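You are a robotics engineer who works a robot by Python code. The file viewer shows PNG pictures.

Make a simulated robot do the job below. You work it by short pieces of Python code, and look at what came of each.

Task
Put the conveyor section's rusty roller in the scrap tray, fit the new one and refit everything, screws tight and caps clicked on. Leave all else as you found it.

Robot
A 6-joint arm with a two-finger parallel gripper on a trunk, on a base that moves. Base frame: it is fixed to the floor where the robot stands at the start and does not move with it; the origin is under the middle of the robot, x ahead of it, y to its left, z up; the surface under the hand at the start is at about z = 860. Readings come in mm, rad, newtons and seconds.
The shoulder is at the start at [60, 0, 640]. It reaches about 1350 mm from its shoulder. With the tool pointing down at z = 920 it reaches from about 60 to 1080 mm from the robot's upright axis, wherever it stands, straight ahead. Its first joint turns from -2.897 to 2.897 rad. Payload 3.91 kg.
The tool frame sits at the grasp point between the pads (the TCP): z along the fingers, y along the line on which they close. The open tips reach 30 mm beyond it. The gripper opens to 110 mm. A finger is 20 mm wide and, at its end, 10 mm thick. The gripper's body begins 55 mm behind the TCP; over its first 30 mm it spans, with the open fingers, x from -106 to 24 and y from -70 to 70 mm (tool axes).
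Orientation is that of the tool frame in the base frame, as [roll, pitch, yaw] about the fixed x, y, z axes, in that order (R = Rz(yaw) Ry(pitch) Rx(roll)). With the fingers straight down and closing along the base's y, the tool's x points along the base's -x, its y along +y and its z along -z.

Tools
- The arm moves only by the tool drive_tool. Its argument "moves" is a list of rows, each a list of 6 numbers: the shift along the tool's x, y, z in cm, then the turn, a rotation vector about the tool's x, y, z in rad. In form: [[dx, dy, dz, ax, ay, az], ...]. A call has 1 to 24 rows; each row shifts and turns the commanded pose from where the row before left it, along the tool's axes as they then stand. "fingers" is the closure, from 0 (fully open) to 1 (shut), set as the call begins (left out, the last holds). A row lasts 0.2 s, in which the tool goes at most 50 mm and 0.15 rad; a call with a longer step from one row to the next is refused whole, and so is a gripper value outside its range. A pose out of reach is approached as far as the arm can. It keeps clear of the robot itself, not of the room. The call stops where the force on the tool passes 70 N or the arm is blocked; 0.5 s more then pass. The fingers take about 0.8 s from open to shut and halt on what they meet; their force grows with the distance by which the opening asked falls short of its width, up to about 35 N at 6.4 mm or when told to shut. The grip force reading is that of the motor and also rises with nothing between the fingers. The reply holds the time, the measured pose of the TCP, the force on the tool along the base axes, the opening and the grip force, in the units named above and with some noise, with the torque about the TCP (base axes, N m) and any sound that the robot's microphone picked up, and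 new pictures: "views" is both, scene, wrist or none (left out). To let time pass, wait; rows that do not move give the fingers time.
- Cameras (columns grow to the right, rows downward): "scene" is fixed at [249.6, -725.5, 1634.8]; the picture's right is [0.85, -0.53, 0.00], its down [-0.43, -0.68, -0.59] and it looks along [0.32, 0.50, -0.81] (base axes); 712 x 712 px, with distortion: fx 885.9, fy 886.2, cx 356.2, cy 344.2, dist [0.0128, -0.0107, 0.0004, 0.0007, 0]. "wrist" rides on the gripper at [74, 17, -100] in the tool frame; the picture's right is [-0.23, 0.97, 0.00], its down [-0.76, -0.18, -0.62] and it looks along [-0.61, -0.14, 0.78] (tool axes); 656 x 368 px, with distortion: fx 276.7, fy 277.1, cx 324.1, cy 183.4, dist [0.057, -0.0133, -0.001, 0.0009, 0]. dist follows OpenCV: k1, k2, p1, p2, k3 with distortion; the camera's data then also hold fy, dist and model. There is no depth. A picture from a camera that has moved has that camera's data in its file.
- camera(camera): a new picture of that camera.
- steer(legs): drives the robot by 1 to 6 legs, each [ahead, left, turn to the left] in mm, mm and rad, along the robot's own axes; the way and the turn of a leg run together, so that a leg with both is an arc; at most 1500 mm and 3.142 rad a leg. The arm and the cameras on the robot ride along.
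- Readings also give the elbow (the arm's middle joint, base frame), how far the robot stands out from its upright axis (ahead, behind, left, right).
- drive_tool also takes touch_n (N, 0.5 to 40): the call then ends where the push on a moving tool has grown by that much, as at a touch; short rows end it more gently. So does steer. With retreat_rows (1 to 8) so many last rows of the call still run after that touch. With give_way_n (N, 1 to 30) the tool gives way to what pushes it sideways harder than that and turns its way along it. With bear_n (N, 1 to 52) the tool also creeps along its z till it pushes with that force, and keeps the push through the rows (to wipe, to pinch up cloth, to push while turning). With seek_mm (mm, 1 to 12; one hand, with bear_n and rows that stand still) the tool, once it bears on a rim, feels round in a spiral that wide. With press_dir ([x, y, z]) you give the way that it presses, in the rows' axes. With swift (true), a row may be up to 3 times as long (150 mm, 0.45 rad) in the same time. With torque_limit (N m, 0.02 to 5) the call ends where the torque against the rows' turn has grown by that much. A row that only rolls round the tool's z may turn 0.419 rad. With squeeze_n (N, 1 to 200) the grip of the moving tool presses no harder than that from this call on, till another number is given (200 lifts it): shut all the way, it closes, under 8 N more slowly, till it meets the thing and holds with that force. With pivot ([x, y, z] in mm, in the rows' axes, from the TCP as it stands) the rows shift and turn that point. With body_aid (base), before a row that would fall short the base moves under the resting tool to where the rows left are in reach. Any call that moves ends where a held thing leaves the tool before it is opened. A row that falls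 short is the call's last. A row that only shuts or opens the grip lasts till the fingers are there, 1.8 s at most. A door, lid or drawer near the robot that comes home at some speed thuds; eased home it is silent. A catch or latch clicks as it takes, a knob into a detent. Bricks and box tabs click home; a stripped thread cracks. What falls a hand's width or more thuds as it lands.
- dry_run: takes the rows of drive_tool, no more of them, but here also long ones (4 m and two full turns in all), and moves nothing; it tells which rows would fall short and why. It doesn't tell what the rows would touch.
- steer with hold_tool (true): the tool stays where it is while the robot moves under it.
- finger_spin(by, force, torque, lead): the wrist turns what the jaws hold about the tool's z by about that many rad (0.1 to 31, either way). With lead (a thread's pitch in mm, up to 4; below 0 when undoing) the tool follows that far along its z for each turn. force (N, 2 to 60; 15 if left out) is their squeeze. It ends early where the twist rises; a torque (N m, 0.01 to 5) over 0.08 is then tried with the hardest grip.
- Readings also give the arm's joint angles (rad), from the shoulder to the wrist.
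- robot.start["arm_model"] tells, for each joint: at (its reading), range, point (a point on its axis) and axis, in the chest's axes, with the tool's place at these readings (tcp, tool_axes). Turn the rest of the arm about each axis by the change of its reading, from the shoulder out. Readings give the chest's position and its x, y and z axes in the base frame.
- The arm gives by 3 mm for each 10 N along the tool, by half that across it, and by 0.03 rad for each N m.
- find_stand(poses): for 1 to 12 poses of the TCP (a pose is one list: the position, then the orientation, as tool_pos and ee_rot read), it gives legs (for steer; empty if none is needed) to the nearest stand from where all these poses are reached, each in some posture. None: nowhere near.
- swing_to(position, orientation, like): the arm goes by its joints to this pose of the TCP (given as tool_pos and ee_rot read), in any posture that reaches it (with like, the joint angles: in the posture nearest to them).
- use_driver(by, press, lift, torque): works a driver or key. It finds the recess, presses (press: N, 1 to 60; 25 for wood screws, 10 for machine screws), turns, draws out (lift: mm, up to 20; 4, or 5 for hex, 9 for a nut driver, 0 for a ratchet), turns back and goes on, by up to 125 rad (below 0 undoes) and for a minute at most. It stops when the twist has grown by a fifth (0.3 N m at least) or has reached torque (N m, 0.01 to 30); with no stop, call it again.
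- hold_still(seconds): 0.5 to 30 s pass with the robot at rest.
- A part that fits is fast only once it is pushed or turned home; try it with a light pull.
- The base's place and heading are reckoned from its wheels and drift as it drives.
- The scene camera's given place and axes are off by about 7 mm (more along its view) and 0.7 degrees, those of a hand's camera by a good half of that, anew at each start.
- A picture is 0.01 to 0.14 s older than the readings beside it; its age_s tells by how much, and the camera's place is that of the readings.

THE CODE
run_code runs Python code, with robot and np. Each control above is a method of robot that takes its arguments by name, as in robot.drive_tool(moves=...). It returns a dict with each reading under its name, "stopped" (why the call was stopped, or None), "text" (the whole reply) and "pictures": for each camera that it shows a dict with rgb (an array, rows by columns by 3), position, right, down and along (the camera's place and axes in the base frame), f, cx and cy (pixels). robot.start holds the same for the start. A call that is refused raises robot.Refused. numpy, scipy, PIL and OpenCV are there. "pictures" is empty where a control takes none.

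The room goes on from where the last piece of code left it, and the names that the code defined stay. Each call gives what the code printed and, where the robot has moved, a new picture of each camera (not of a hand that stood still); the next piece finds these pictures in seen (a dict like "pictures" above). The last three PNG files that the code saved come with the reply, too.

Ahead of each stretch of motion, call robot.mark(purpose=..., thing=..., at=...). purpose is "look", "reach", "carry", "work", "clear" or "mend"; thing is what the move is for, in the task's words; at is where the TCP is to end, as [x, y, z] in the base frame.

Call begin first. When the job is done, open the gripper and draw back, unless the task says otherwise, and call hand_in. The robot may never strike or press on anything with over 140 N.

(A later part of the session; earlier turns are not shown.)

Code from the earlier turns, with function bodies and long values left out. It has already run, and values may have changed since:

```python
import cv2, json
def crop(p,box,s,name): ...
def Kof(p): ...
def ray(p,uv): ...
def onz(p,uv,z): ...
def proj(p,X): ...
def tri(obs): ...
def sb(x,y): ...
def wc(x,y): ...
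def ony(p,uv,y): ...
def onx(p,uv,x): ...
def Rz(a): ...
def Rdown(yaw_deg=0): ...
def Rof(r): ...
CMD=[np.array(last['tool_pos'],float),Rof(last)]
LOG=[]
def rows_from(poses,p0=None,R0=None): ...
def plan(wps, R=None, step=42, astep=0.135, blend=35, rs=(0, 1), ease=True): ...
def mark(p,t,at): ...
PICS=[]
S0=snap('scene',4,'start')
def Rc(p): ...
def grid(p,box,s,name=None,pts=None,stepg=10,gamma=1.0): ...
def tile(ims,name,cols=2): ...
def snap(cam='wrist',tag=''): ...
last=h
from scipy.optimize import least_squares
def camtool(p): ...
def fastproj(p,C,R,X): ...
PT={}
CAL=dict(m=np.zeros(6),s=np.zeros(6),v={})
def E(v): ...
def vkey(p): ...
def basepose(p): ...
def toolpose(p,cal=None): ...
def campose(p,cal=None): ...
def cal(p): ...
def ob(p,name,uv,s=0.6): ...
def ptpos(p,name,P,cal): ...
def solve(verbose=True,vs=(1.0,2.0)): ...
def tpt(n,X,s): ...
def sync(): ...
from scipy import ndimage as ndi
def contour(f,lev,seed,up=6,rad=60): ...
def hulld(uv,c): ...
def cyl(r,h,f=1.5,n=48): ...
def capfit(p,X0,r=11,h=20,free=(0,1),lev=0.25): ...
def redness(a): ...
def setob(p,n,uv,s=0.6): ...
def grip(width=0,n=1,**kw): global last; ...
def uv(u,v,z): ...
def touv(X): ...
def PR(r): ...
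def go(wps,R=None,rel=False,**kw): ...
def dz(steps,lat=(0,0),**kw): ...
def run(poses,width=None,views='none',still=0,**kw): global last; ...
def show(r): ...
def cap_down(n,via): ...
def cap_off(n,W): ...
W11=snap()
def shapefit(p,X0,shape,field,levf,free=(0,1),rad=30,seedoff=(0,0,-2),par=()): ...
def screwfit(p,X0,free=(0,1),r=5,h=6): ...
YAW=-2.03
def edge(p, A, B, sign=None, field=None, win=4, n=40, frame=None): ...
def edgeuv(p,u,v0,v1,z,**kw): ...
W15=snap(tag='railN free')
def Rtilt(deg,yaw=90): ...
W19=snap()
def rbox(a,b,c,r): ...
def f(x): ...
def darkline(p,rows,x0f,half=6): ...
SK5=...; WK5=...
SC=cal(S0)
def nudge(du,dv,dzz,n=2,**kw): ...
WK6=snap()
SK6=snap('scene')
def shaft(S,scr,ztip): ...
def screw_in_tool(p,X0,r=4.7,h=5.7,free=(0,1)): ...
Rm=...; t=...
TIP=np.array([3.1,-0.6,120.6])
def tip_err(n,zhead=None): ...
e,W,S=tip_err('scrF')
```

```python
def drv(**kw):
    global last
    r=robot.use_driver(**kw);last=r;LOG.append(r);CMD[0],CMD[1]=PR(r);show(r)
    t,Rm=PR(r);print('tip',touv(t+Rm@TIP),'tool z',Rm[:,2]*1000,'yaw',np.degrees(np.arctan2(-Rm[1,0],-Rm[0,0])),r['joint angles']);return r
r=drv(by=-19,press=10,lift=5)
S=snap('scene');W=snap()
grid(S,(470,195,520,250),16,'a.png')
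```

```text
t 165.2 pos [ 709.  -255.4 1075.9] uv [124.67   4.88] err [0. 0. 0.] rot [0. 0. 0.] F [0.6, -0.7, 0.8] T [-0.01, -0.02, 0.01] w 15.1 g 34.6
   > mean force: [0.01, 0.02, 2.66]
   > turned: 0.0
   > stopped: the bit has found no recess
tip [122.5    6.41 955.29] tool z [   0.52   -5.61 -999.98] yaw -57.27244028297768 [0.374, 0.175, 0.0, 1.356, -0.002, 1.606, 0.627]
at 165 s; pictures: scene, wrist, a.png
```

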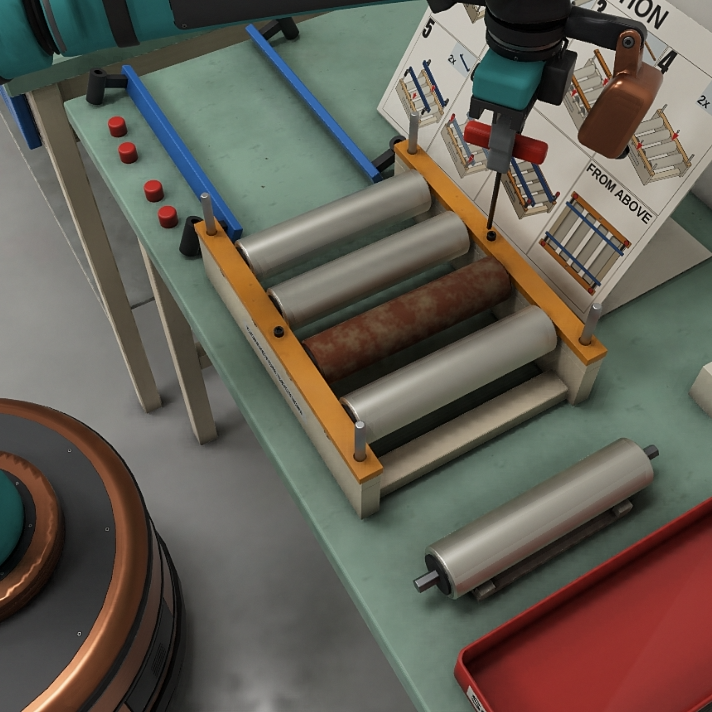

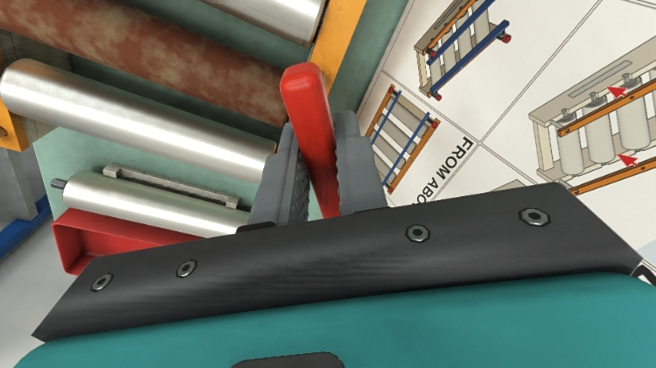

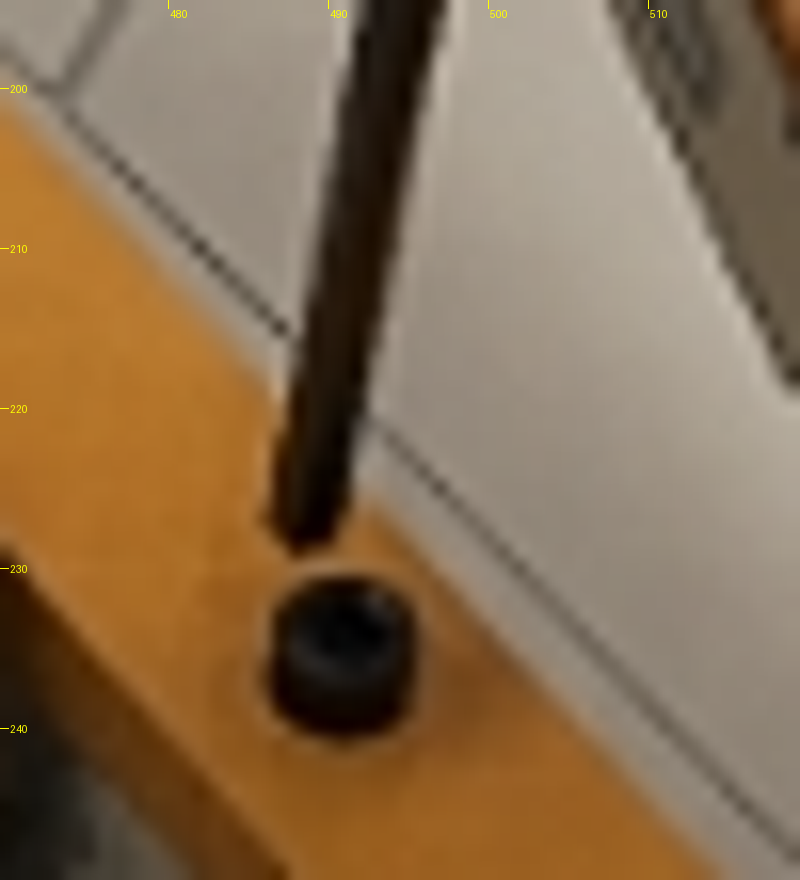

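```python
print(r['text'])
SA,WA=S,W
tile([grid(WK5,(265,50,365,225),5),grid(WA,(265,50,365,225),5)],'a.png')
t,Rm=SA['tp'],SA['tR']
for L in (120,121,122,123):
    o,d=ray(SC,(488.6,226.6));o=Rm.T@(o-t);d=Rm.T@d;print(L,o+d*(L-o[2])/d[2])
for S_,rows in ((SA,range(178,222,4)),(SK5,range(196,222,4))):
    t,Rm=S_['tp'],S_['tR']
    a=proj(SC,t+Rm@[0,0,120]);b=proj(SC,t+Rm@[0,0,50]);xf=lambda y:a[0]+(y-a[1])*(b[0]-a[0])/(b[1]-a[1])
    q=darkline(S_,rows,xf,half=7);print(a,b,np.round([x-xf(y) for x,y in q],1))
    print('px per mm tool x,y',proj(SC,t+Rm@[1,0,120])-a,proj(SC,t+Rm@[0,1,120])-a)
grid(SA,(455,90,565,250),8,'b.png',pts=proj(SC,[SA['tp']+SA['tR']@np.array(x) for x in [(0,0,120),(0,0,60),(0,0,30),(10,7.6,30),(-10,7.6,30),(10,-7.6,30),(-10,-7.6,30),(40,0,0),(-40,0,0)]]))
```

```text
clock: 165.2
tool_pos: [709.0, -255.4, 1075.9]
ee_rot: [-3.139, 0.005, 2.142]
ft_force: [0.6, -0.7, 0.8]
mean force: [0.01, 0.02, 2.66]
torque: [-0.01, -0.02, 0.01]
gripper_width: 15.1
grip_force: 34.6
joint angles: [0.374, 0.175, 0.0, 1.356, -0.002, 1.606, 0.627]
elbow: [198.5, -55.6, 1217.7]
robot x, y, heading: [-2.2, 0.5, -0.002]
stands out: [795.0, 305.0, 305.0, 379.0]
chest position: [62.6, -1.4, 639.6]
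chest axes: [[1.0, 0.0, -0.0036], [0.0, 1.0, 0.0011], [0.0036, -0.0011, 1.0]]
turned: 0.0
stopped: the bit has found no recess
120 [  0.52  -2.26 120.  ]
121 [  0.74  -1.31 121.  ]
122 [  0.97  -0.35 122.  ]
123 [  1.19   0.6  123.  ]
[489.82 225.32] [498.3  175.12] [ 0.2  0.2 -0.  -0.1 -0.1 -0.4 -0.6 -0.6 -0.6 -0.9 -0.8]
px per mm tool x,y [-0.91 -0.29] [ 0.33 -0.64]
[492.66 221.45] [501.93 170.71] [2.5 2.4 2.6 2.6 2.7 2.5 2.6]
px per mm tool x,y [0.56 0.61] [-0.8   0.35]
at 165 s; pictures: a.png, b.png
```

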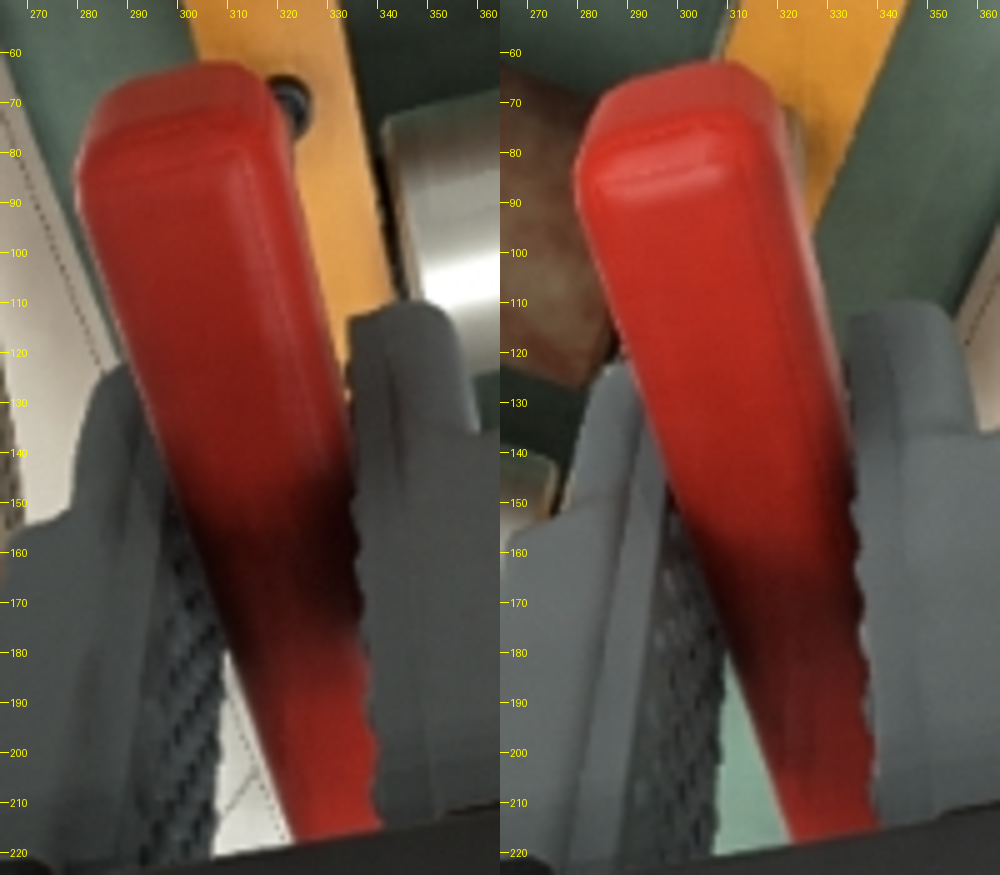

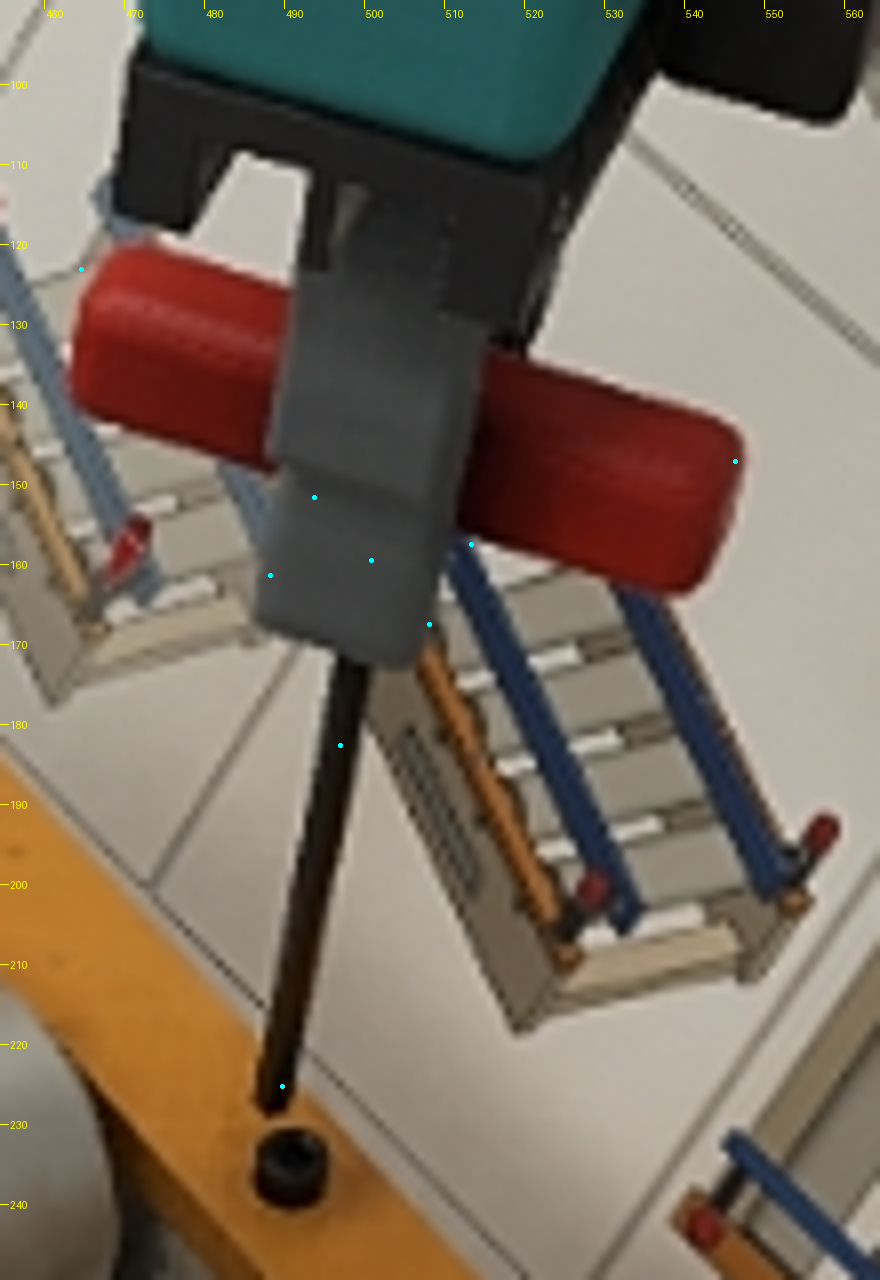

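```python
M=dict(ui=113.0,uo=137.0,zs=942.0,th=8.0,r=25.0,zr=926.0,v0=-108.,v1=-36.,v2=36.,v3=108.,hl=108.)
def orange(a):
    a=a.astype(float);return np.minimum((a[...,0]-a[...,2]),3*(a[...,1]-a[...,2]))
def lines_for(Cuv,M,parts):
    L={}
    for s,nm in((-1,'N'),(1,'F')):
        if 'strip'+nm in parts:
            for e in('ui','uo'):
                u=s*M[e];out=(s if e=='uo' else -s)
                z=M['zs']-(M['th'] if (Cuv[0]-u)*out>0 else 0)
                L[nm+e]=((u,-140,z),(u,140,z))
    for i in range(4):
        if 'r%d'%i in parts:
            c=np.array([M['v%d'%i],M['zr']]);d=Cuv[1:]-c;D=np.linalg.norm(d);a0=np.arctan2(d[1],d[0]);b=np.arccos(M['r']/D)
            for k,sg in enumerate((1,-1)):
                q=c+M['r']*np.array([np.cos(a0+sg*b),np.sin(a0+sg*b)]);L['r%d%d'%(i,k)]=((-98,*q),(98,*q))
    return L
def hidden(p,q,extra=None):
    if p['cam']=='scene': return np.zeros(len(q),bool)
    m=np.zeros(p['rgb'].shape[:2],np.uint8)
    cv2.fillPoly(m,[np.array([(0,330),(30,330),(92,252),(556,177),(656,236),(656,368),(0,368)])],1)
    t,R=toolpose(p);C,Rc_=campose(p);w=p['w']/2
    for s in(-1,1):
        B=np.array([[x,s*(w+y),z] for x in(-13,13) for y in(-1,17) for z in(-45,32)])
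        cv2.fillConvexPoly(m,cv2.convexHull(fastproj(p,C,Rc_,t+B@R.T).astype(np.int32)),1)
    if extra is not None: cv2.fillPoly(m,[np.array(extra,np.int32)],1)
    m=cv2.dilate(m,np.ones((7,7),np.uint8));qi=np.round(q).astype(int)
    return m[np.clip(qi[:,1],0,367),np.clip(qi[:,0],0,655)]>0
def undist(p,q): return cv2.undistortPoints(np.array(q,float)[:,None],Kof(p),np.array(p['dist'],float))[:,0]
def gather(p,parts,win=4,extra=None):
    C,R=campose(p);out={};fo=orange(p['rgb'])
    for k,(A,B) in lines_for(touv(C),M,parts).items():
        A,B=uv(*A),uv(*B)
        t=np.linspace(0,1,60)[:,None];X=A*(1-t)+B*t;c=(X-C)@R;ok=(c[:,2]>40)&(np.hypot(c[:,0],c[:,1])<1.5*c[:,2])
        if ok.sum()<5: continue
        e=edge(p,X[ok][0],X[ok][-1],field=fo if k[0] in'NF' else None,win=win,n=int(ok.sum()))
        if len(e)<4: continue
        e=e[~hidden(p,e,extra)]
        if len(e)>=4: out[k]=np.c_[undist(p,e),np.ones(len(e))]
    return out
def lineres(p,C,R,G,M,parts):
    L=lines_for(touv(C),M,parts);rs={}
    for k,e in G.items():
        n=np.cross((uv(*L[k][0])-C)@R,(uv(*L[k][1])-C)@R);rs[k]=(e@n)/np.hypot(n[0],n[1])*p['f']
    return rs
def bytag(t,cam='wrist'): return [p for p in PICS if p['tag']==t and p['cam']==cam][-1]
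HANDLE=[(275,55),(325,55),(345,220),(300,220)];BAR=[(255,0),(312,0),(345,220),(315,220)]
ALL=['stripN','stripF','r0','r1','r2','r3']
views=[(S0,None),(W11,None),(W19,None),(W15,BAR),(bytag('railF free'),BAR),(WK5,HANDLE),(WK6,HANDLE),(WA,HANDLE)]
ims=[]
for p,ex in views[1:]+[(SK5,None)]:
    C,R=campose(p);pts=[]
    for k,(A,B) in lines_for(touv(C),M,ALL).items():
        t=np.linspace(0,1,30)[:,None];X=uv(*A)*(1-t)+uv(*B)*t;c=(X-C)@R;ok=(c[:,2]>40)&(np.hypot(c[:,0],c[:,1])<1.5*c[:,2])
        if ok.sum(): pts.append(fastproj(p,C,R,X[ok]))
    ims.append(grid(p,(0,0,656,260),1.5,pts=np.vstack(pts),stepg=100) if p['cam']=='wrist' else grid(p,(180,120,620,500),3,'b.png',pts=np.vstack(pts),stepg=100))
tile(ims[:-1],'a.png')
```

```text
at 165 s; pictures: b.png, a.png
```

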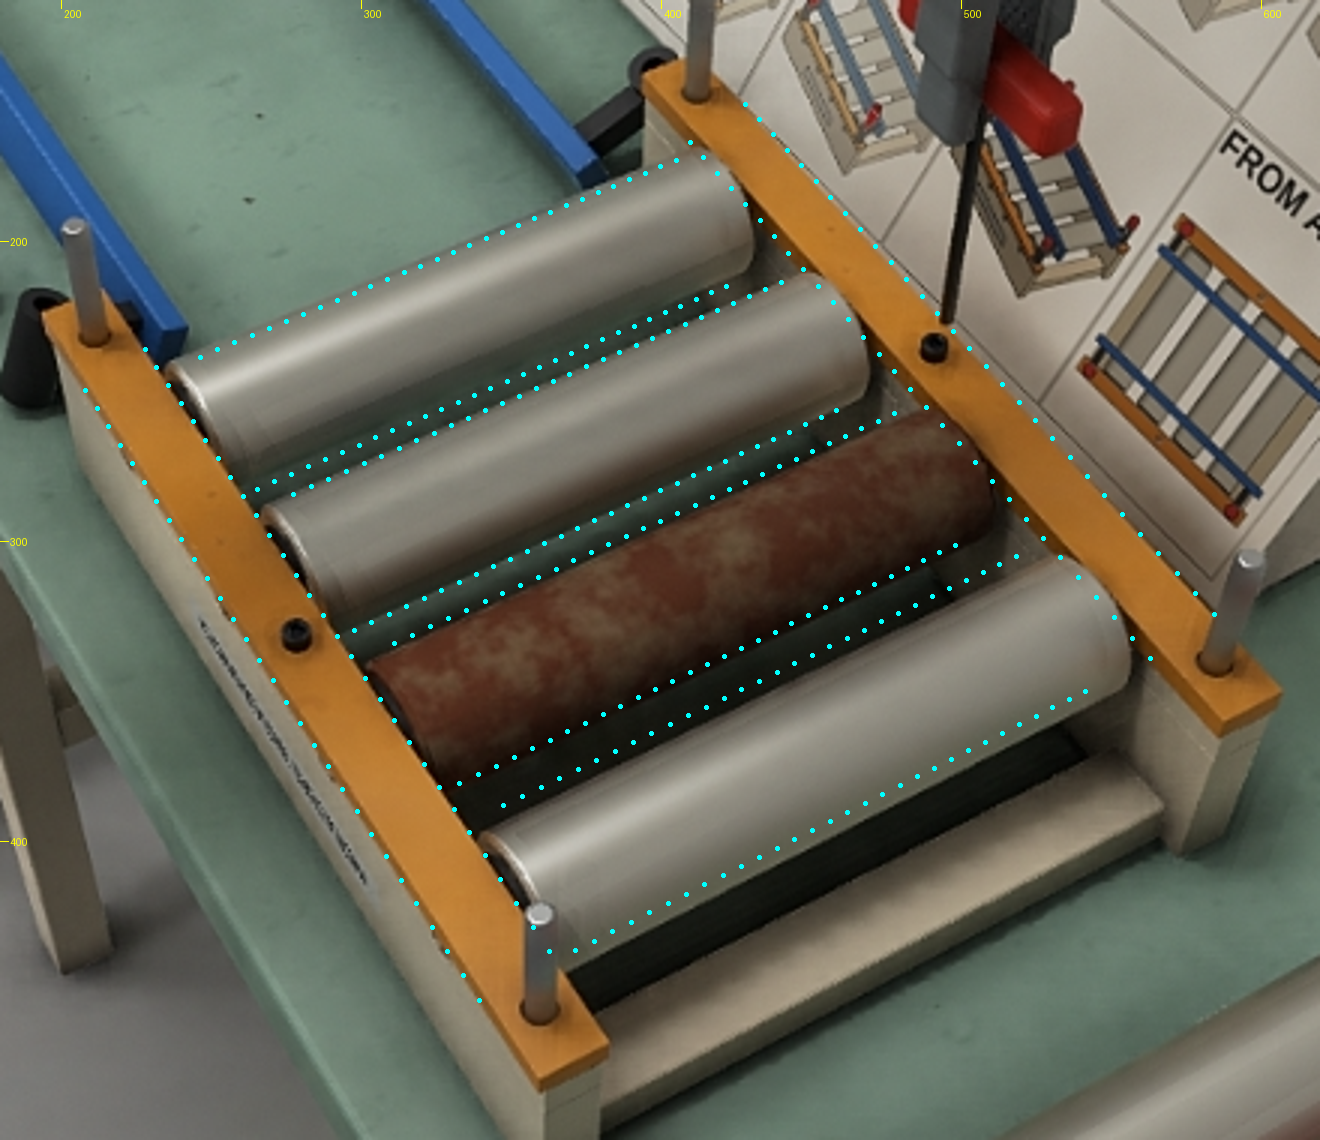

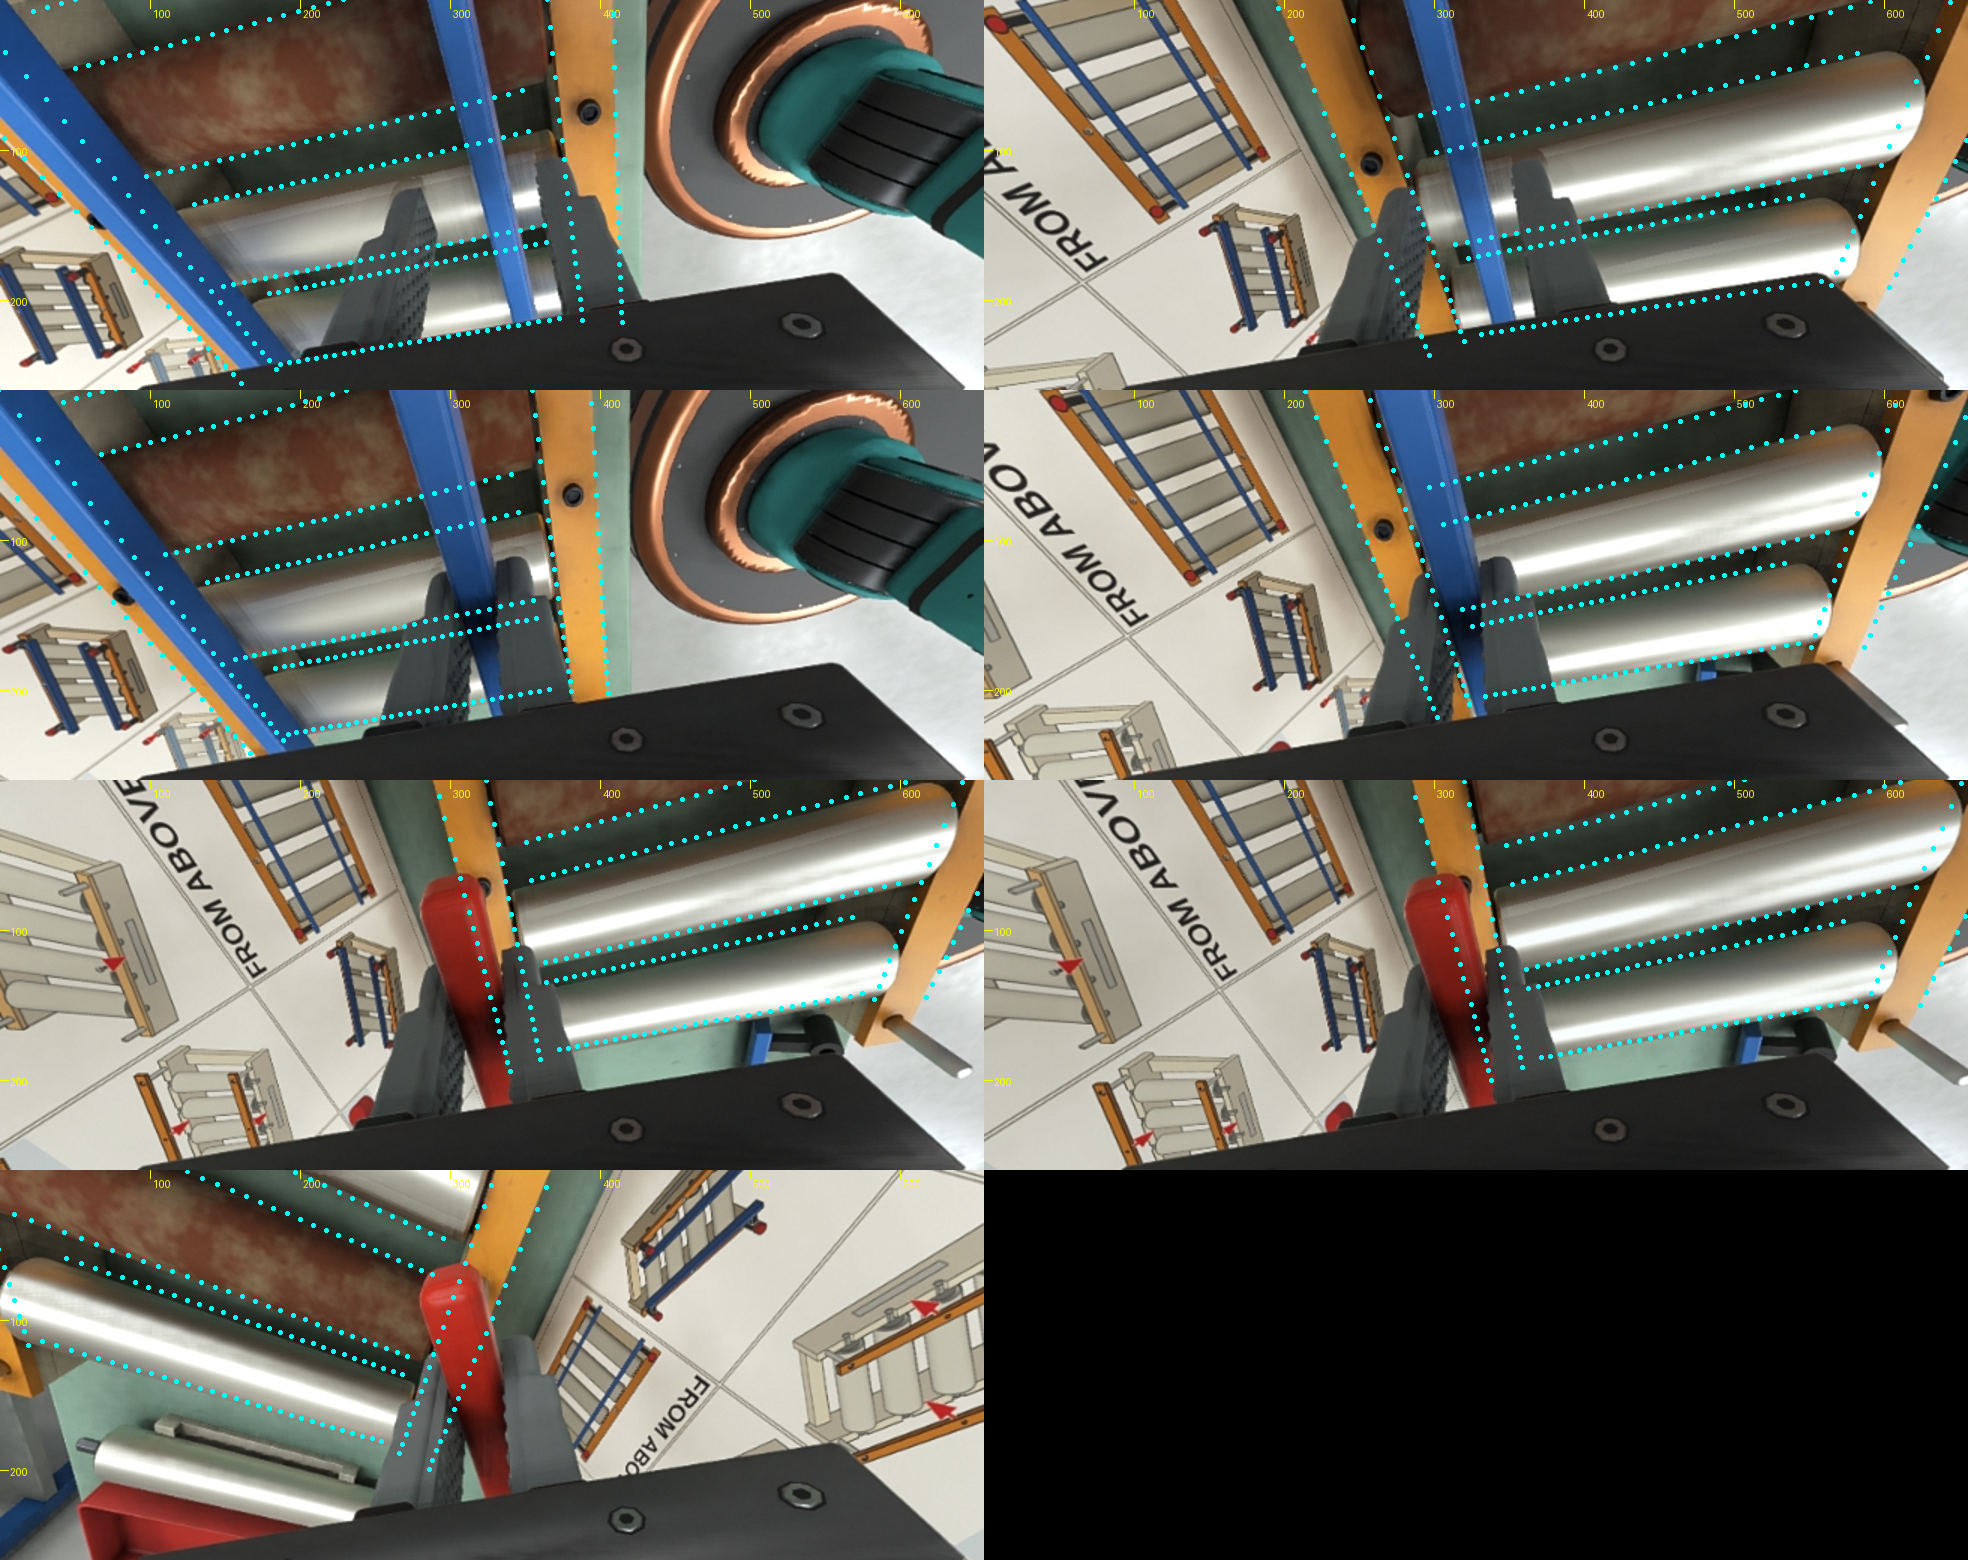

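```python
M.update(zr=921.5,v0=-112.5,v1=-37.5,v2=37.5,v3=112.5,th=7)
views=[(SK5,None),(W11,BAR),(W19,BAR),(W15,BAR),(bytag('railF free'),BAR),(WK5,HANDLE),(WK6,HANDLE),(WA,HANDLE)]
SCRO={}
for p,n in [(SK5,'scrF'),(SK5,'scrN'),(W11,'scrN'),(W19,'scrF'),(W15,'scrN'),(bytag('railF free'),'scrF'),(WK5,'scrF'),(WK6,'scrF')]:
    X=screw_in_tool(p,PT[n])[0];SCRO.setdefault(p['id'],[]).append((n,proj(cal(p),X)))
def fitall(views,free,win,mount=False):
    Gs=[gather(p,ALL,win,ex) for p,ex in views];wv=[p for p,_ in views if p['cam']=='wrist']
    x0=np.r_[[M[k] for k in free],np.concatenate([CAL['v'].get(vkey(p),np.zeros(6)) for p in wv]),CAL['m'] if mount else []]
    m0=CAL['m'].copy()
    def un(x):
        m=dict(M);m.update(zip(free,x));c=dict(CAL);c['v']=dict(CAL['v'])
        for i,p in enumerate(wv): c['v'][vkey(p)]=x[len(free)+6*i:len(free)+6*i+6]
        if mount: c['m']=x[-6:]
        return m,c
    def f(x,det=False):
        m,c=un(x);rs=[]
        for (p,_),G in zip(views,Gs):
            C,R=campose(p,c);L=lineres(p,C,R,G,m,ALL)
            if det: print(p['id'],{k:(len(v),round(float(np.median(v)),1)) for k,v in L.items()},c['v'].get(vkey(p)) if p['cam']=='wrist' else '')
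            rs+=[v/0.5 for v in L.values()]
            for n,q in SCRO.get(p['id'],[]): rs.append(np.repeat((fastproj(p,C,R,PT[n])[0]-q)/0.5,12))
        for p in wv: rs.append(np.repeat(c['v'][vkey(p)]/np.array([2,2,2,6,6,6.]),25))
        if mount: rs.append(np.repeat((c['m']-m0)/np.array([1,1,1,5,5,5.]),25))
        return np.concatenate(rs)
    s=least_squares(f,x0,loss='cauchy',f_scale=1.0,max_nfev=25,diff_step=None)
    m,c=un(s.x);M.update(m);CAL['v'].update(c['v']);CAL['m']=c['m'].copy();f(s.x,True);print({k:round(float(v),2) for k,v in M.items()},CAL['m'])
fitall(views,['ui','uo','th','r','zr','v0','v1','v2','v3'],4)
fitall(views,['ui','uo','th','r','zr','v0','v1','v2','v3'],2.5)
```

```text
63 {'Nui': (60, -0.1), 'Nuo': (60, -1.9), 'Fui': (60, 0.6), 'Fuo': (60, -0.3), 'r00': (60, 0.1), 'r01': (60, -0.1), 'r10': (60, -0.0), 'r11': (60, 0.0), 'r20': (60, -0.1), 'r21': (60, 0.0), 'r30': (60, -0.0), 'r31': (60, -0.2)} 
27 {'Nui': (12, 0.1), 'Nuo': (17, -0.2), 'Fui': (40, -2.5), 'Fuo': (33, 0.1), 'r10': (34, -0.0), 'r11': (48, -0.1), 'r20': (47, 0.1), 'r21': (24, -0.2), 'r30': (15, 0.0)} [ 0.26 -0.7   0.13 -0.36 -0.43 -2.02]
42 {'Nui': (28, 6.8), 'Nuo': (18, -0.1), 'Fui': (14, 0.6), 'Fuo': (15, -0.2), 'r11': (44, 0.0), 'r20': (53, 0.0), 'r21': (38, -0.0), 'r30': (35, 3.6)} [ 0.01 -1.13  0.71  0.14  0.66 -0.6 ]
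34 {'Nui': (17, 0.1), 'Nuo': (36, -0.1), 'Fui': (48, -0.1), 'Fuo': (41, 0.1), 'r10': (34, -0.1), 'r11': (47, -0.0), 'r20': (46, 0.1), 'r21': (30, -0.1), 'r30': (23, 0.1), 'r31': (13, 0.3)} [ 0.47 -1.41  0.55 -0.71 -1.12 -0.56]
49 {'Nui': (30, -0.7), 'Nuo': (26, 0.3), 'Fuo': (19, -0.1), 'r11': (40, -0.0), 'r20': (54, 0.0), 'r21': (44, 0.0), 'r30': (42, 0.0), 'r31': (41, 0.1)} [-0.27 -0.09  0.82  2.23  1.85  0.22]
62 {'Nui': (27, -0.3), 'Nuo': (15, 0.3), 'Fui': (16, -0.4), 'Fuo': (7, 0.2), 'r11': (30, 0.1), 'r20': (59, -0.1), 'r21': (56, 0.0), 'r30': (54, -0.0), 'r31': (52, 2.8)} [-0.94 -1.75 -0.08 -0.35  1.54 -0.9 ]
64 {'Nui': (27, 4.4), 'Nuo': (12, -0.2), 'Fui': (15, -0.8), 'Fuo': (6, -0.1), 'r11': (30, 0.1), 'r20': (60, 0.0), 'r21': (55, -0.0), 'r30': (53, -0.0), 'r31': (52, 2.7)} [ 0.24  0.33  0.54  1.04  0.58 -0.65]
69 {'Nui': (10, 2.6), 'Fui': (7, -0.4), 'Fuo': (12, 0.0), 'r00': (56, -3.7), 'r01': (57, -0.1), 'r10': (57, 0.0), 'r11': (34, 0.2), 'r20': (21, -4.7)} [ 0.68  0.67  1.38 -0.71  0.15 -2.58]
{'ui': 113.12, 'uo': 136.57, 'zs': 942.0, 'th': 2.74, 'r': 24.95, 'zr': 924.73, 'v0': -112.58, 'v1': -37.54, 'v2': 37.38, 'v3': 112.07, 'hl': 108.0} [-6.47 -0.85  0.01 -2.98  3.14 -2.9 ]
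63 {'Nui': (60, -0.2), 'Nuo': (60, -1.9), 'Fui': (60, 0.2), 'Fuo': (60, -0.3), 'r00': (60, 0.1), 'r01': (60, -0.1), 'r10': (60, -0.0), 'r11': (60, 0.0), 'r20': (60, -0.1), 'r21': (60, 0.0), 'r30': (60, -0.1), 'r31': (60, -0.2)} 
27 {'Nui': (11, 0.2), 'Nuo': (17, -0.2), 'Fui': (38, 0.1), 'Fuo': (33, -0.1), 'r10': (35, -0.1), 'r11': (48, -0.1), 'r20': (47, 0.1), 'r21': (25, -0.1), 'r30': (16, 0.1)} [ 0.21 -0.64  0.04 -0.72 -0.41 -1.9 ]
42 {'Nui': (28, 0.1), 'Nuo': (19, -0.0), 'Fui': (15, 0.2), 'Fuo': (16, -0.1), 'r11': (45, 0.0), 'r20': (52, 0.1), 'r21': (39, -0.0), 'r30': (35, -0.1)} [ 0.07 -1.05  0.77 -0.96  0.96 -0.55]
34 {'Nui': (16, 0.3), 'Nuo': (36, -0.1), 'Fui': (46, -1.3), 'Fuo': (40, 0.2), 'r10': (36, -0.1), 'r11': (46, 0.0), 'r20': (46, 0.0), 'r21': (30, -0.1), 'r30': (22, 0.0), 'r31': (13, 0.3)} [ 0.46 -1.53  0.64  0.17 -1.18 -0.84]
49 {'Nui': (29, -0.2), 'Nuo': (27, 0.3), 'Fuo': (19, -0.1), 'r11': (40, 0.0), 'r20': (53, 0.0), 'r21': (44, -0.0), 'r30': (42, -0.0), 'r31': (41, 0.1)} [-0.3  -0.08  1.06  1.62  2.5   0.58]
62 {'Nui': (27, -0.1), 'Nuo': (16, 0.2), 'Fui': (15, -0.3), 'Fuo': (7, 0.2), 'r11': (32, -0.0), 'r20': (60, -0.0), 'r21': (55, 0.0), 'r30': (54, 0.0), 'r31': (52, 0.1)} [-0.99 -2.05  0.05  0.57  1.27 -1.04]
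64 {'Nui': (25, 0.1), 'Nuo': (12, -0.0), 'Fui': (15, -0.7), 'Fuo': (7, -0.0), 'r11': (30, 0.1), 'r20': (59, 0.0), 'r21': (55, -0.0), 'r30': (54, -0.0), 'r31': (52, 0.0)} [ 0.27  0.32  0.52  1.1   0.48 -0.85]
69 {'Nui': (8, 0.1), 'Fui': (7, -0.4), 'Fuo': (12, 0.1), 'r00': (56, 0.0), 'r01': (57, -0.1), 'r10': (57, -0.0), 'r11': (35, 0.2), 'r20': (21, 0.0)} [ 0.65  0.71  1.31 -0.84 -0.43 -2.29]
{'ui': 113.04, 'uo': 136.58, 'zs': 942.0, 'th': 1.11, 'r': 24.96, 'zr': 924.71, 'v0': -112.57, 'v1': -37.52, 'v2': 37.4, 'v3': 112.14, 'hl': 108.0} [-6.47 -0.85  0.01 -2.98  3.14 -2.9 ]
at 165 s; pictures: none, as the robot has not moved
```

```python
M['th']=0.0
def refine(p,parts=ALL,extra=None,scr=(),verbose=True):
    k=vkey(p);CAL['v'].setdefault(k,np.zeros(6));pts=[]
    for n in scr:
        X=screw_in_tool(p,PT[n])[0];pts.append((PT[n],proj(cal(p),X)))
    for win in (5,3,2.5):
        G=gather(p,parts,win,extra)
        def f(x,det=False):
            c=dict(CAL);c['v']={k:x};C,R=campose(p,c);L=lineres(p,C,R,G,M,parts)
            if det: return {a:(len(v),round(float(np.median(v)),1)) for a,v in L.items()}
            return np.concatenate([v/0.5 for v in L.values()]+[np.repeat((fastproj(p,C,R,X)[0]-q)/0.5,12) for X,q in pts]+[np.repeat(x/np.array([3,3,3,8,8,8.]),25)])
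        s=least_squares(f,CAL['v'][k],loss='cauchy',f_scale=1.0,max_nfev=25);CAL['v'][k]=s.x
    if verbose: print('  refine',s.x,f(s.x,True))
    return toolpose(p)
A=np.zeros((3,3));b=np.zeros(3)
for W_,S_,q in ((WK5,SK5,(495.15,226.1)),(WA,SA,(488.55,227.2))):
    t,Rm=refine(W_,extra=HANDLE);o,d=ray(SC,q);o=Rm.T@(o-t);d=Rm.T@d
    print([np.round(o+d*(L-o[2])/d[2],1).tolist() for L in (121,122,123,124)])
    Mx=np.eye(3)-np.outer(d,d);A+=Mx;b+=Mx@o
print(np.linalg.solve(A,b))
for W_,S_,rows in ((WA,SA,range(178,222,4)),(WK5,SK5,range(196,222,4)),(WK6,SK6,range(200,222,4))):
    t,Rm=refine(W_,extra=HANDLE,verbose=False)
    a=proj(SC,t+Rm@[0,0,122]);b=proj(SC,t+Rm@[0,0,50]);xf=lambda y:a[0]+(y-a[1])*(b[0]-a[0])/(b[1]-a[1])
    q=darkline(S_,rows,xf,half=7);print(a,b,np.round([x-xf(y) for x,y in q],1))
print('first try');t,Rm=refine(PICS[66],extra=HANDLE);print(touv(t),touv(PT['scrF']))
```

```text
refine [-0.85 -1.97  0.31 -0.11  1.75 -0.42] {'Nui': (27, 0.3), 'Nuo': (16, -0.1), 'Fui': (15, -0.3), 'Fuo': (7, 0.4), 'r11': (33, -0.0), 'r20': (60, -0.0), 'r21': (55, -0.0), 'r30': (54, 0.0), 'r31': (52, 0.0)}
[[4.1, 0.1, 121.0], [3.4, -0.5, 122.0], [2.7, -1.2, 123.0], [2.0, -1.9, 124.0]]
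  refine [ 0.59  0.83  1.27 -1.57 -1.66 -1.51] {'Nui': (6, -0.4), 'Fui': (7, -0.3), 'Fuo': (12, 0.2), 'r00': (56, 0.0), 'r01': (57, -0.1), 'r10': (58, -0.0), 'r11': (35, 0.2), 'r20': (21, 0.0)}
[[0.1, -4.4, 121.0], [0.3, -3.4, 122.0], [0.6, -2.5, 123.0], [0.8, -1.5, 124.0]]
[  1.26  -1.8  124.15]
[489.98 225.13] [498.54 173.44] [ 0.3  0.3 -0.  -0.1 -0.1 -0.4 -0.6 -0.7 -0.7 -1.  -0.9]
[492.8  224.19] [502.46 172.04] [1.7 1.7 1.9 1.9 2.1 1.8 1.9]
[488.63 228.97] [497.91 177.79] [1.7 1.8 1.8 1.9 1.6 2.1]
first try
  refine [ 0.68 -0.48  0.38  0.36  1.11 -0.13] {'Nui': (23, 0.3), 'Nuo': (11, -0.1), 'Fui': (15, -0.4), 'Fuo': (7, 0.3), 'r11': (28, 0.0), 'r20': (57, -0.0), 'r21': (56, -0.0), 'r30': (54, -0.0), 'r31': (53, 0.0)}
[ 124.2     3.49 1074.58] [124.77  -0.15 947.03]
at 165 s; pictures: none, as the robot has not moved
```

```python
TIP=np.array([1.35,-1.8,124.0])
def tip_err(n,h=0,parts=ALL):
    W=snap();S=snap('scene');t,Rm=refine(W,parts,extra=HANDLE,verbose=False)
    X=PT[n]+[0,0,h];e=Rz(-np.radians(YAW))@(X-t-Rm@TIP)
    print('screw minus tip (u,v,z)',e,'corr',CAL['v'][vkey(W)],'tool z',Rm[:,2]*1000)
    return e,W,S
e,W,S=tip_err('scrF')
mark('mend','far screw',CMD[0]+Rz(np.radians(YAW))@[e[0],e[1],0])
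r=nudge(e[0],e[1],0.5,n=3)
e,W,S=tip_err('scrF');print(shaft(S,PT['scrF'],953))
```

```text
screw minus tip (u,v,z) [ 1.49 -5.1  -6.17] corr [ 0.58  0.84  1.3  -1.64 -1.72 -1.53] tool z [   2.23   -7.25 -999.97]
t 166.2 pos [ 711.3 -259.9 1077.4] uv [127.13   0.47] err [0.99 0.65 1.  ] rot [1.7 1.1 0. ] F [-0.3, -0.1, -1.1] T [-0.01, 0.0, -0.01] w 15.1 g 35.4
screw minus tip (u,v,z) [-0.57 -0.86 -7.06] corr [ 0.33  0.73  0.7  -0.87 -1.59 -2.55] tool z [   1.02   -4.79 -999.99]
[0.9 0.7 0.8 0.7 0.7 0.7 0.2]
at 166 s; pictures: scene, wrist
```

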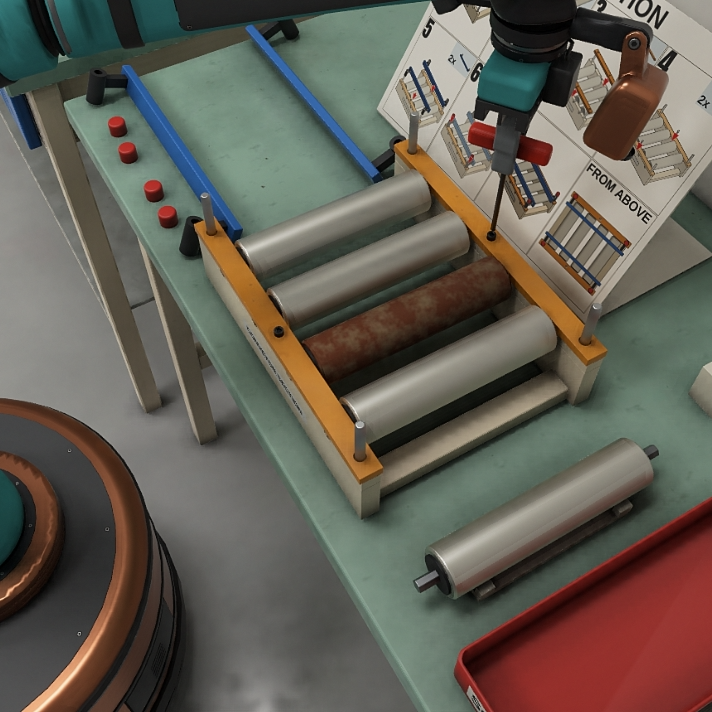

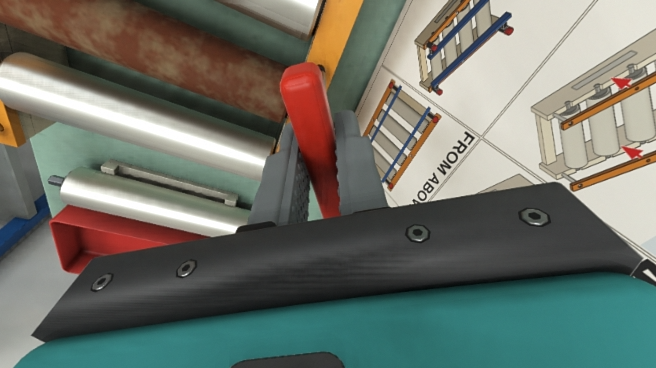

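```python
r=nudge(-0.5,-0.8,-2.3,n=2)
e,W,S=tip_err('scrF');print(shaft(S,PT['scrF'],953))
if np.hypot(e[0],e[1])<1.1:
    mark('work','far screw',CMD[0])
    r=drv(by=-19,press=10,lift=5)
    S=snap('scene');W=snap()
    grid(S,(470,195,520,250),16,'a.png')
```

```text
t 167.0 pos [ 711.9 -260.3 1074.7] uv [127.74   0.09] err [2.12 1.03 0.6 ] rot [ 1.1 -1.7  0. ] F [-0.1, 0.7, -1.6] T [0.01, 0.0, 0.01] w 15.1 g 35.5
screw minus tip (u,v,z) [ 0.02  0.67 -4.67] corr [-1.06 -0.16  1.01 -2.03 -0.14 -1.82] tool z [   2.33   -6.56 -999.98]
[1.4 1.3 1.3 1.3 1.3 1.2 0.9]
t 222.4 pos [ 708.4 -259.8 1076.9] uv [124.23   0.46] err [0. 0. 0.] rot [0. 0. 0.] F [0.4, 0.3, 0.4] T [0.01, -0.02, -0.03] w 15.1 g 34.9
   > turned: -10.036
tip [125.9    0.89 952.89] tool z [  -3.31    9.45 -999.95] yaw 105.91655708958457 [0.384, 0.178, 0.0, 1.347, 0.007, 1.618, -2.231]
at 222 s; pictures: scene, wrist, a.png
```

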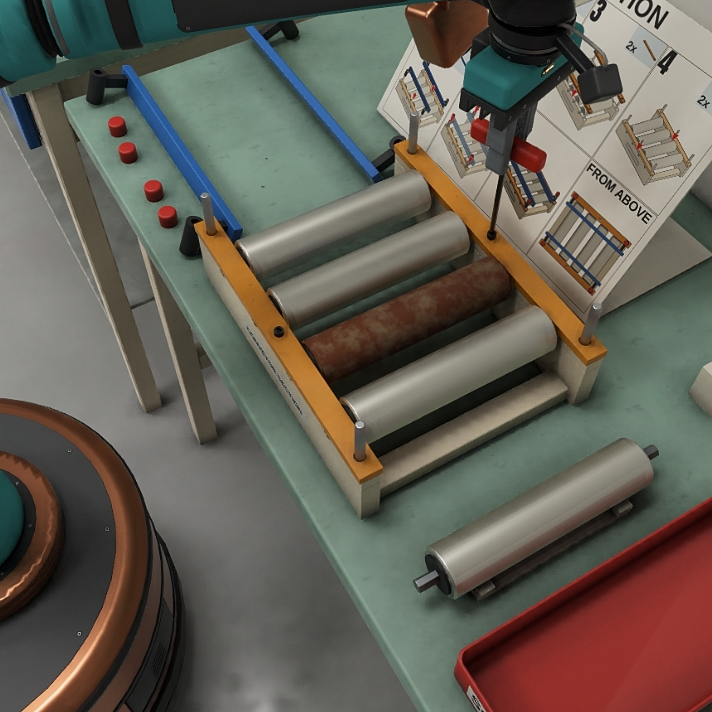

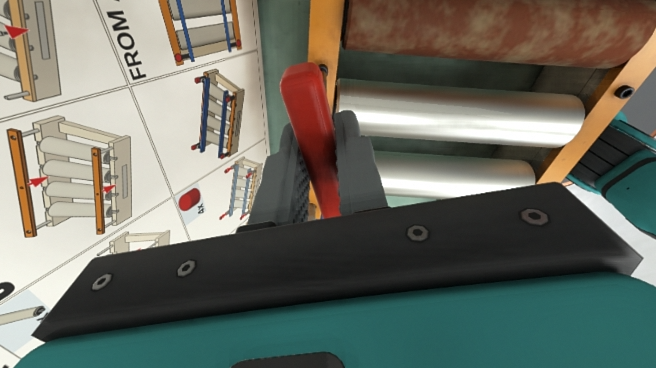

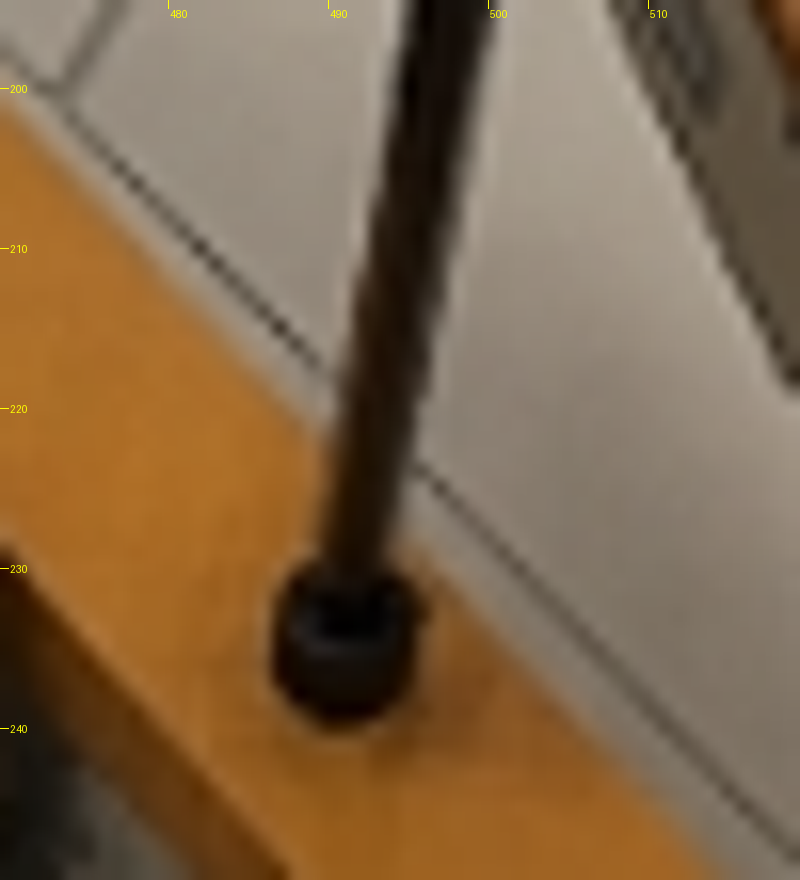

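```python
Rn=Rdown(-68);tgt=PT['scrN']+[0,0,9]-Rn@TIP
mark('carry','hex key',tgt)
CMD[1]=CMD[1].copy()
try:
    r=go([CMD[0]+[0,0,22],tgt+[0,0,16],tgt],Rn,blend=18,step=30,astep=0.28,rs=(0.08,0.9))
except robot.Refused as ex:
    print('refused',ex)
    r=go([CMD[0]+[0,0,22],tgt+[0,0,16],tgt],Rn,blend=18,step=30,astep=0.148,rs=(0.05,0.97))
e,W,S=tip_err('scrN');print(shaft(S,PT['scrN'],956))
```

```text
refused row 3 steps farther than a row can; nothing moved
t 227.8 pos [ 461.6 -250.5 1081.1] uv [-122.75    1.02] err [-0.02  1.27  1.03] rot [-2.4 -4.8 -2.8] F [-0.2, 0.2, 0.3] T [-0.01, 0.02, 0.0] w 15.1 g 35.5
screw minus tip (u,v,z) [ -1.1   -2.12 -10.89] corr [ 0.36  1.27  0.88 -1.48 -1.89 -1.79] tool z [   6.71   -3.87 -999.97]
[ 1.  -0.5  0.   1.2  2.   2.2  2.2]
at 228 s; pictures: scene, wrist
```

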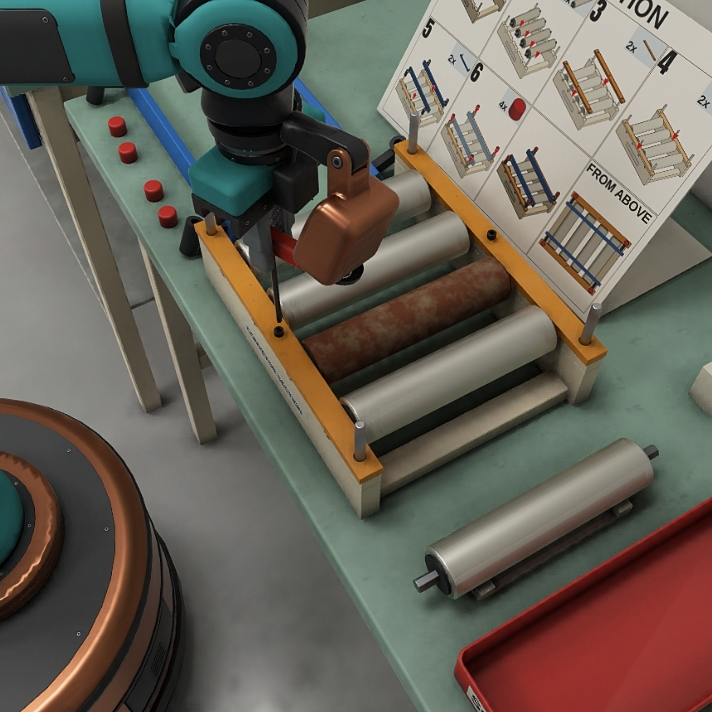

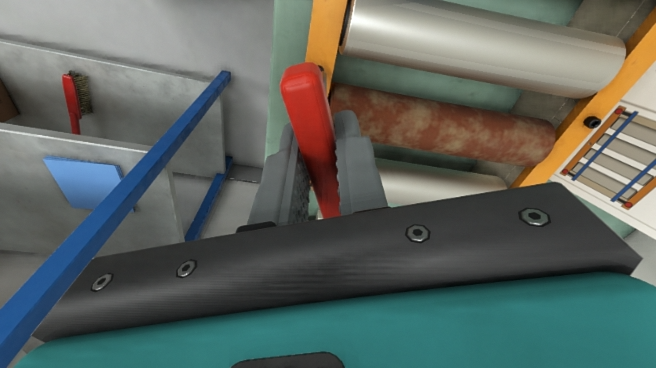

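```python
t,Rm=toolpose(W)
grid(S,(258,300,298,345),20,'a.png',pts=proj(SC,[t+Rm@TIP,PT['scrN'],PT['scrN']+[0,0,10.9]]))
mark('work','near screw',CMD[0]+[e[0],e[1],-5.5])
r=nudge(e[0],e[1],-5.5,n=3)
e,W,S=tip_err('scrN');print(shaft(S,PT['scrN'],946))
```

```text
t 228.8 pos [ 460.8 -251.9 1074.5] uv [-123.5    -0.41] err [ 0.35  1.95 -0.07] rot [-0.5 -4.1 -2.8] F [-0.8, 0.2, -1.1] T [-0.03, -0.01, 0.03] w 15.1 g 34.8
screw minus tip (u,v,z) [-0.68 -0.   -4.01] corr [ 0.71  0.48  0.59 -2.54 -2.3  -1.42] tool z [   6.38   -3.07 -999.97]
[0.6 1.6 2.5 2.7 2.7 2.9 2.5]
at 229 s; pictures: scene, wrist, a.png
```

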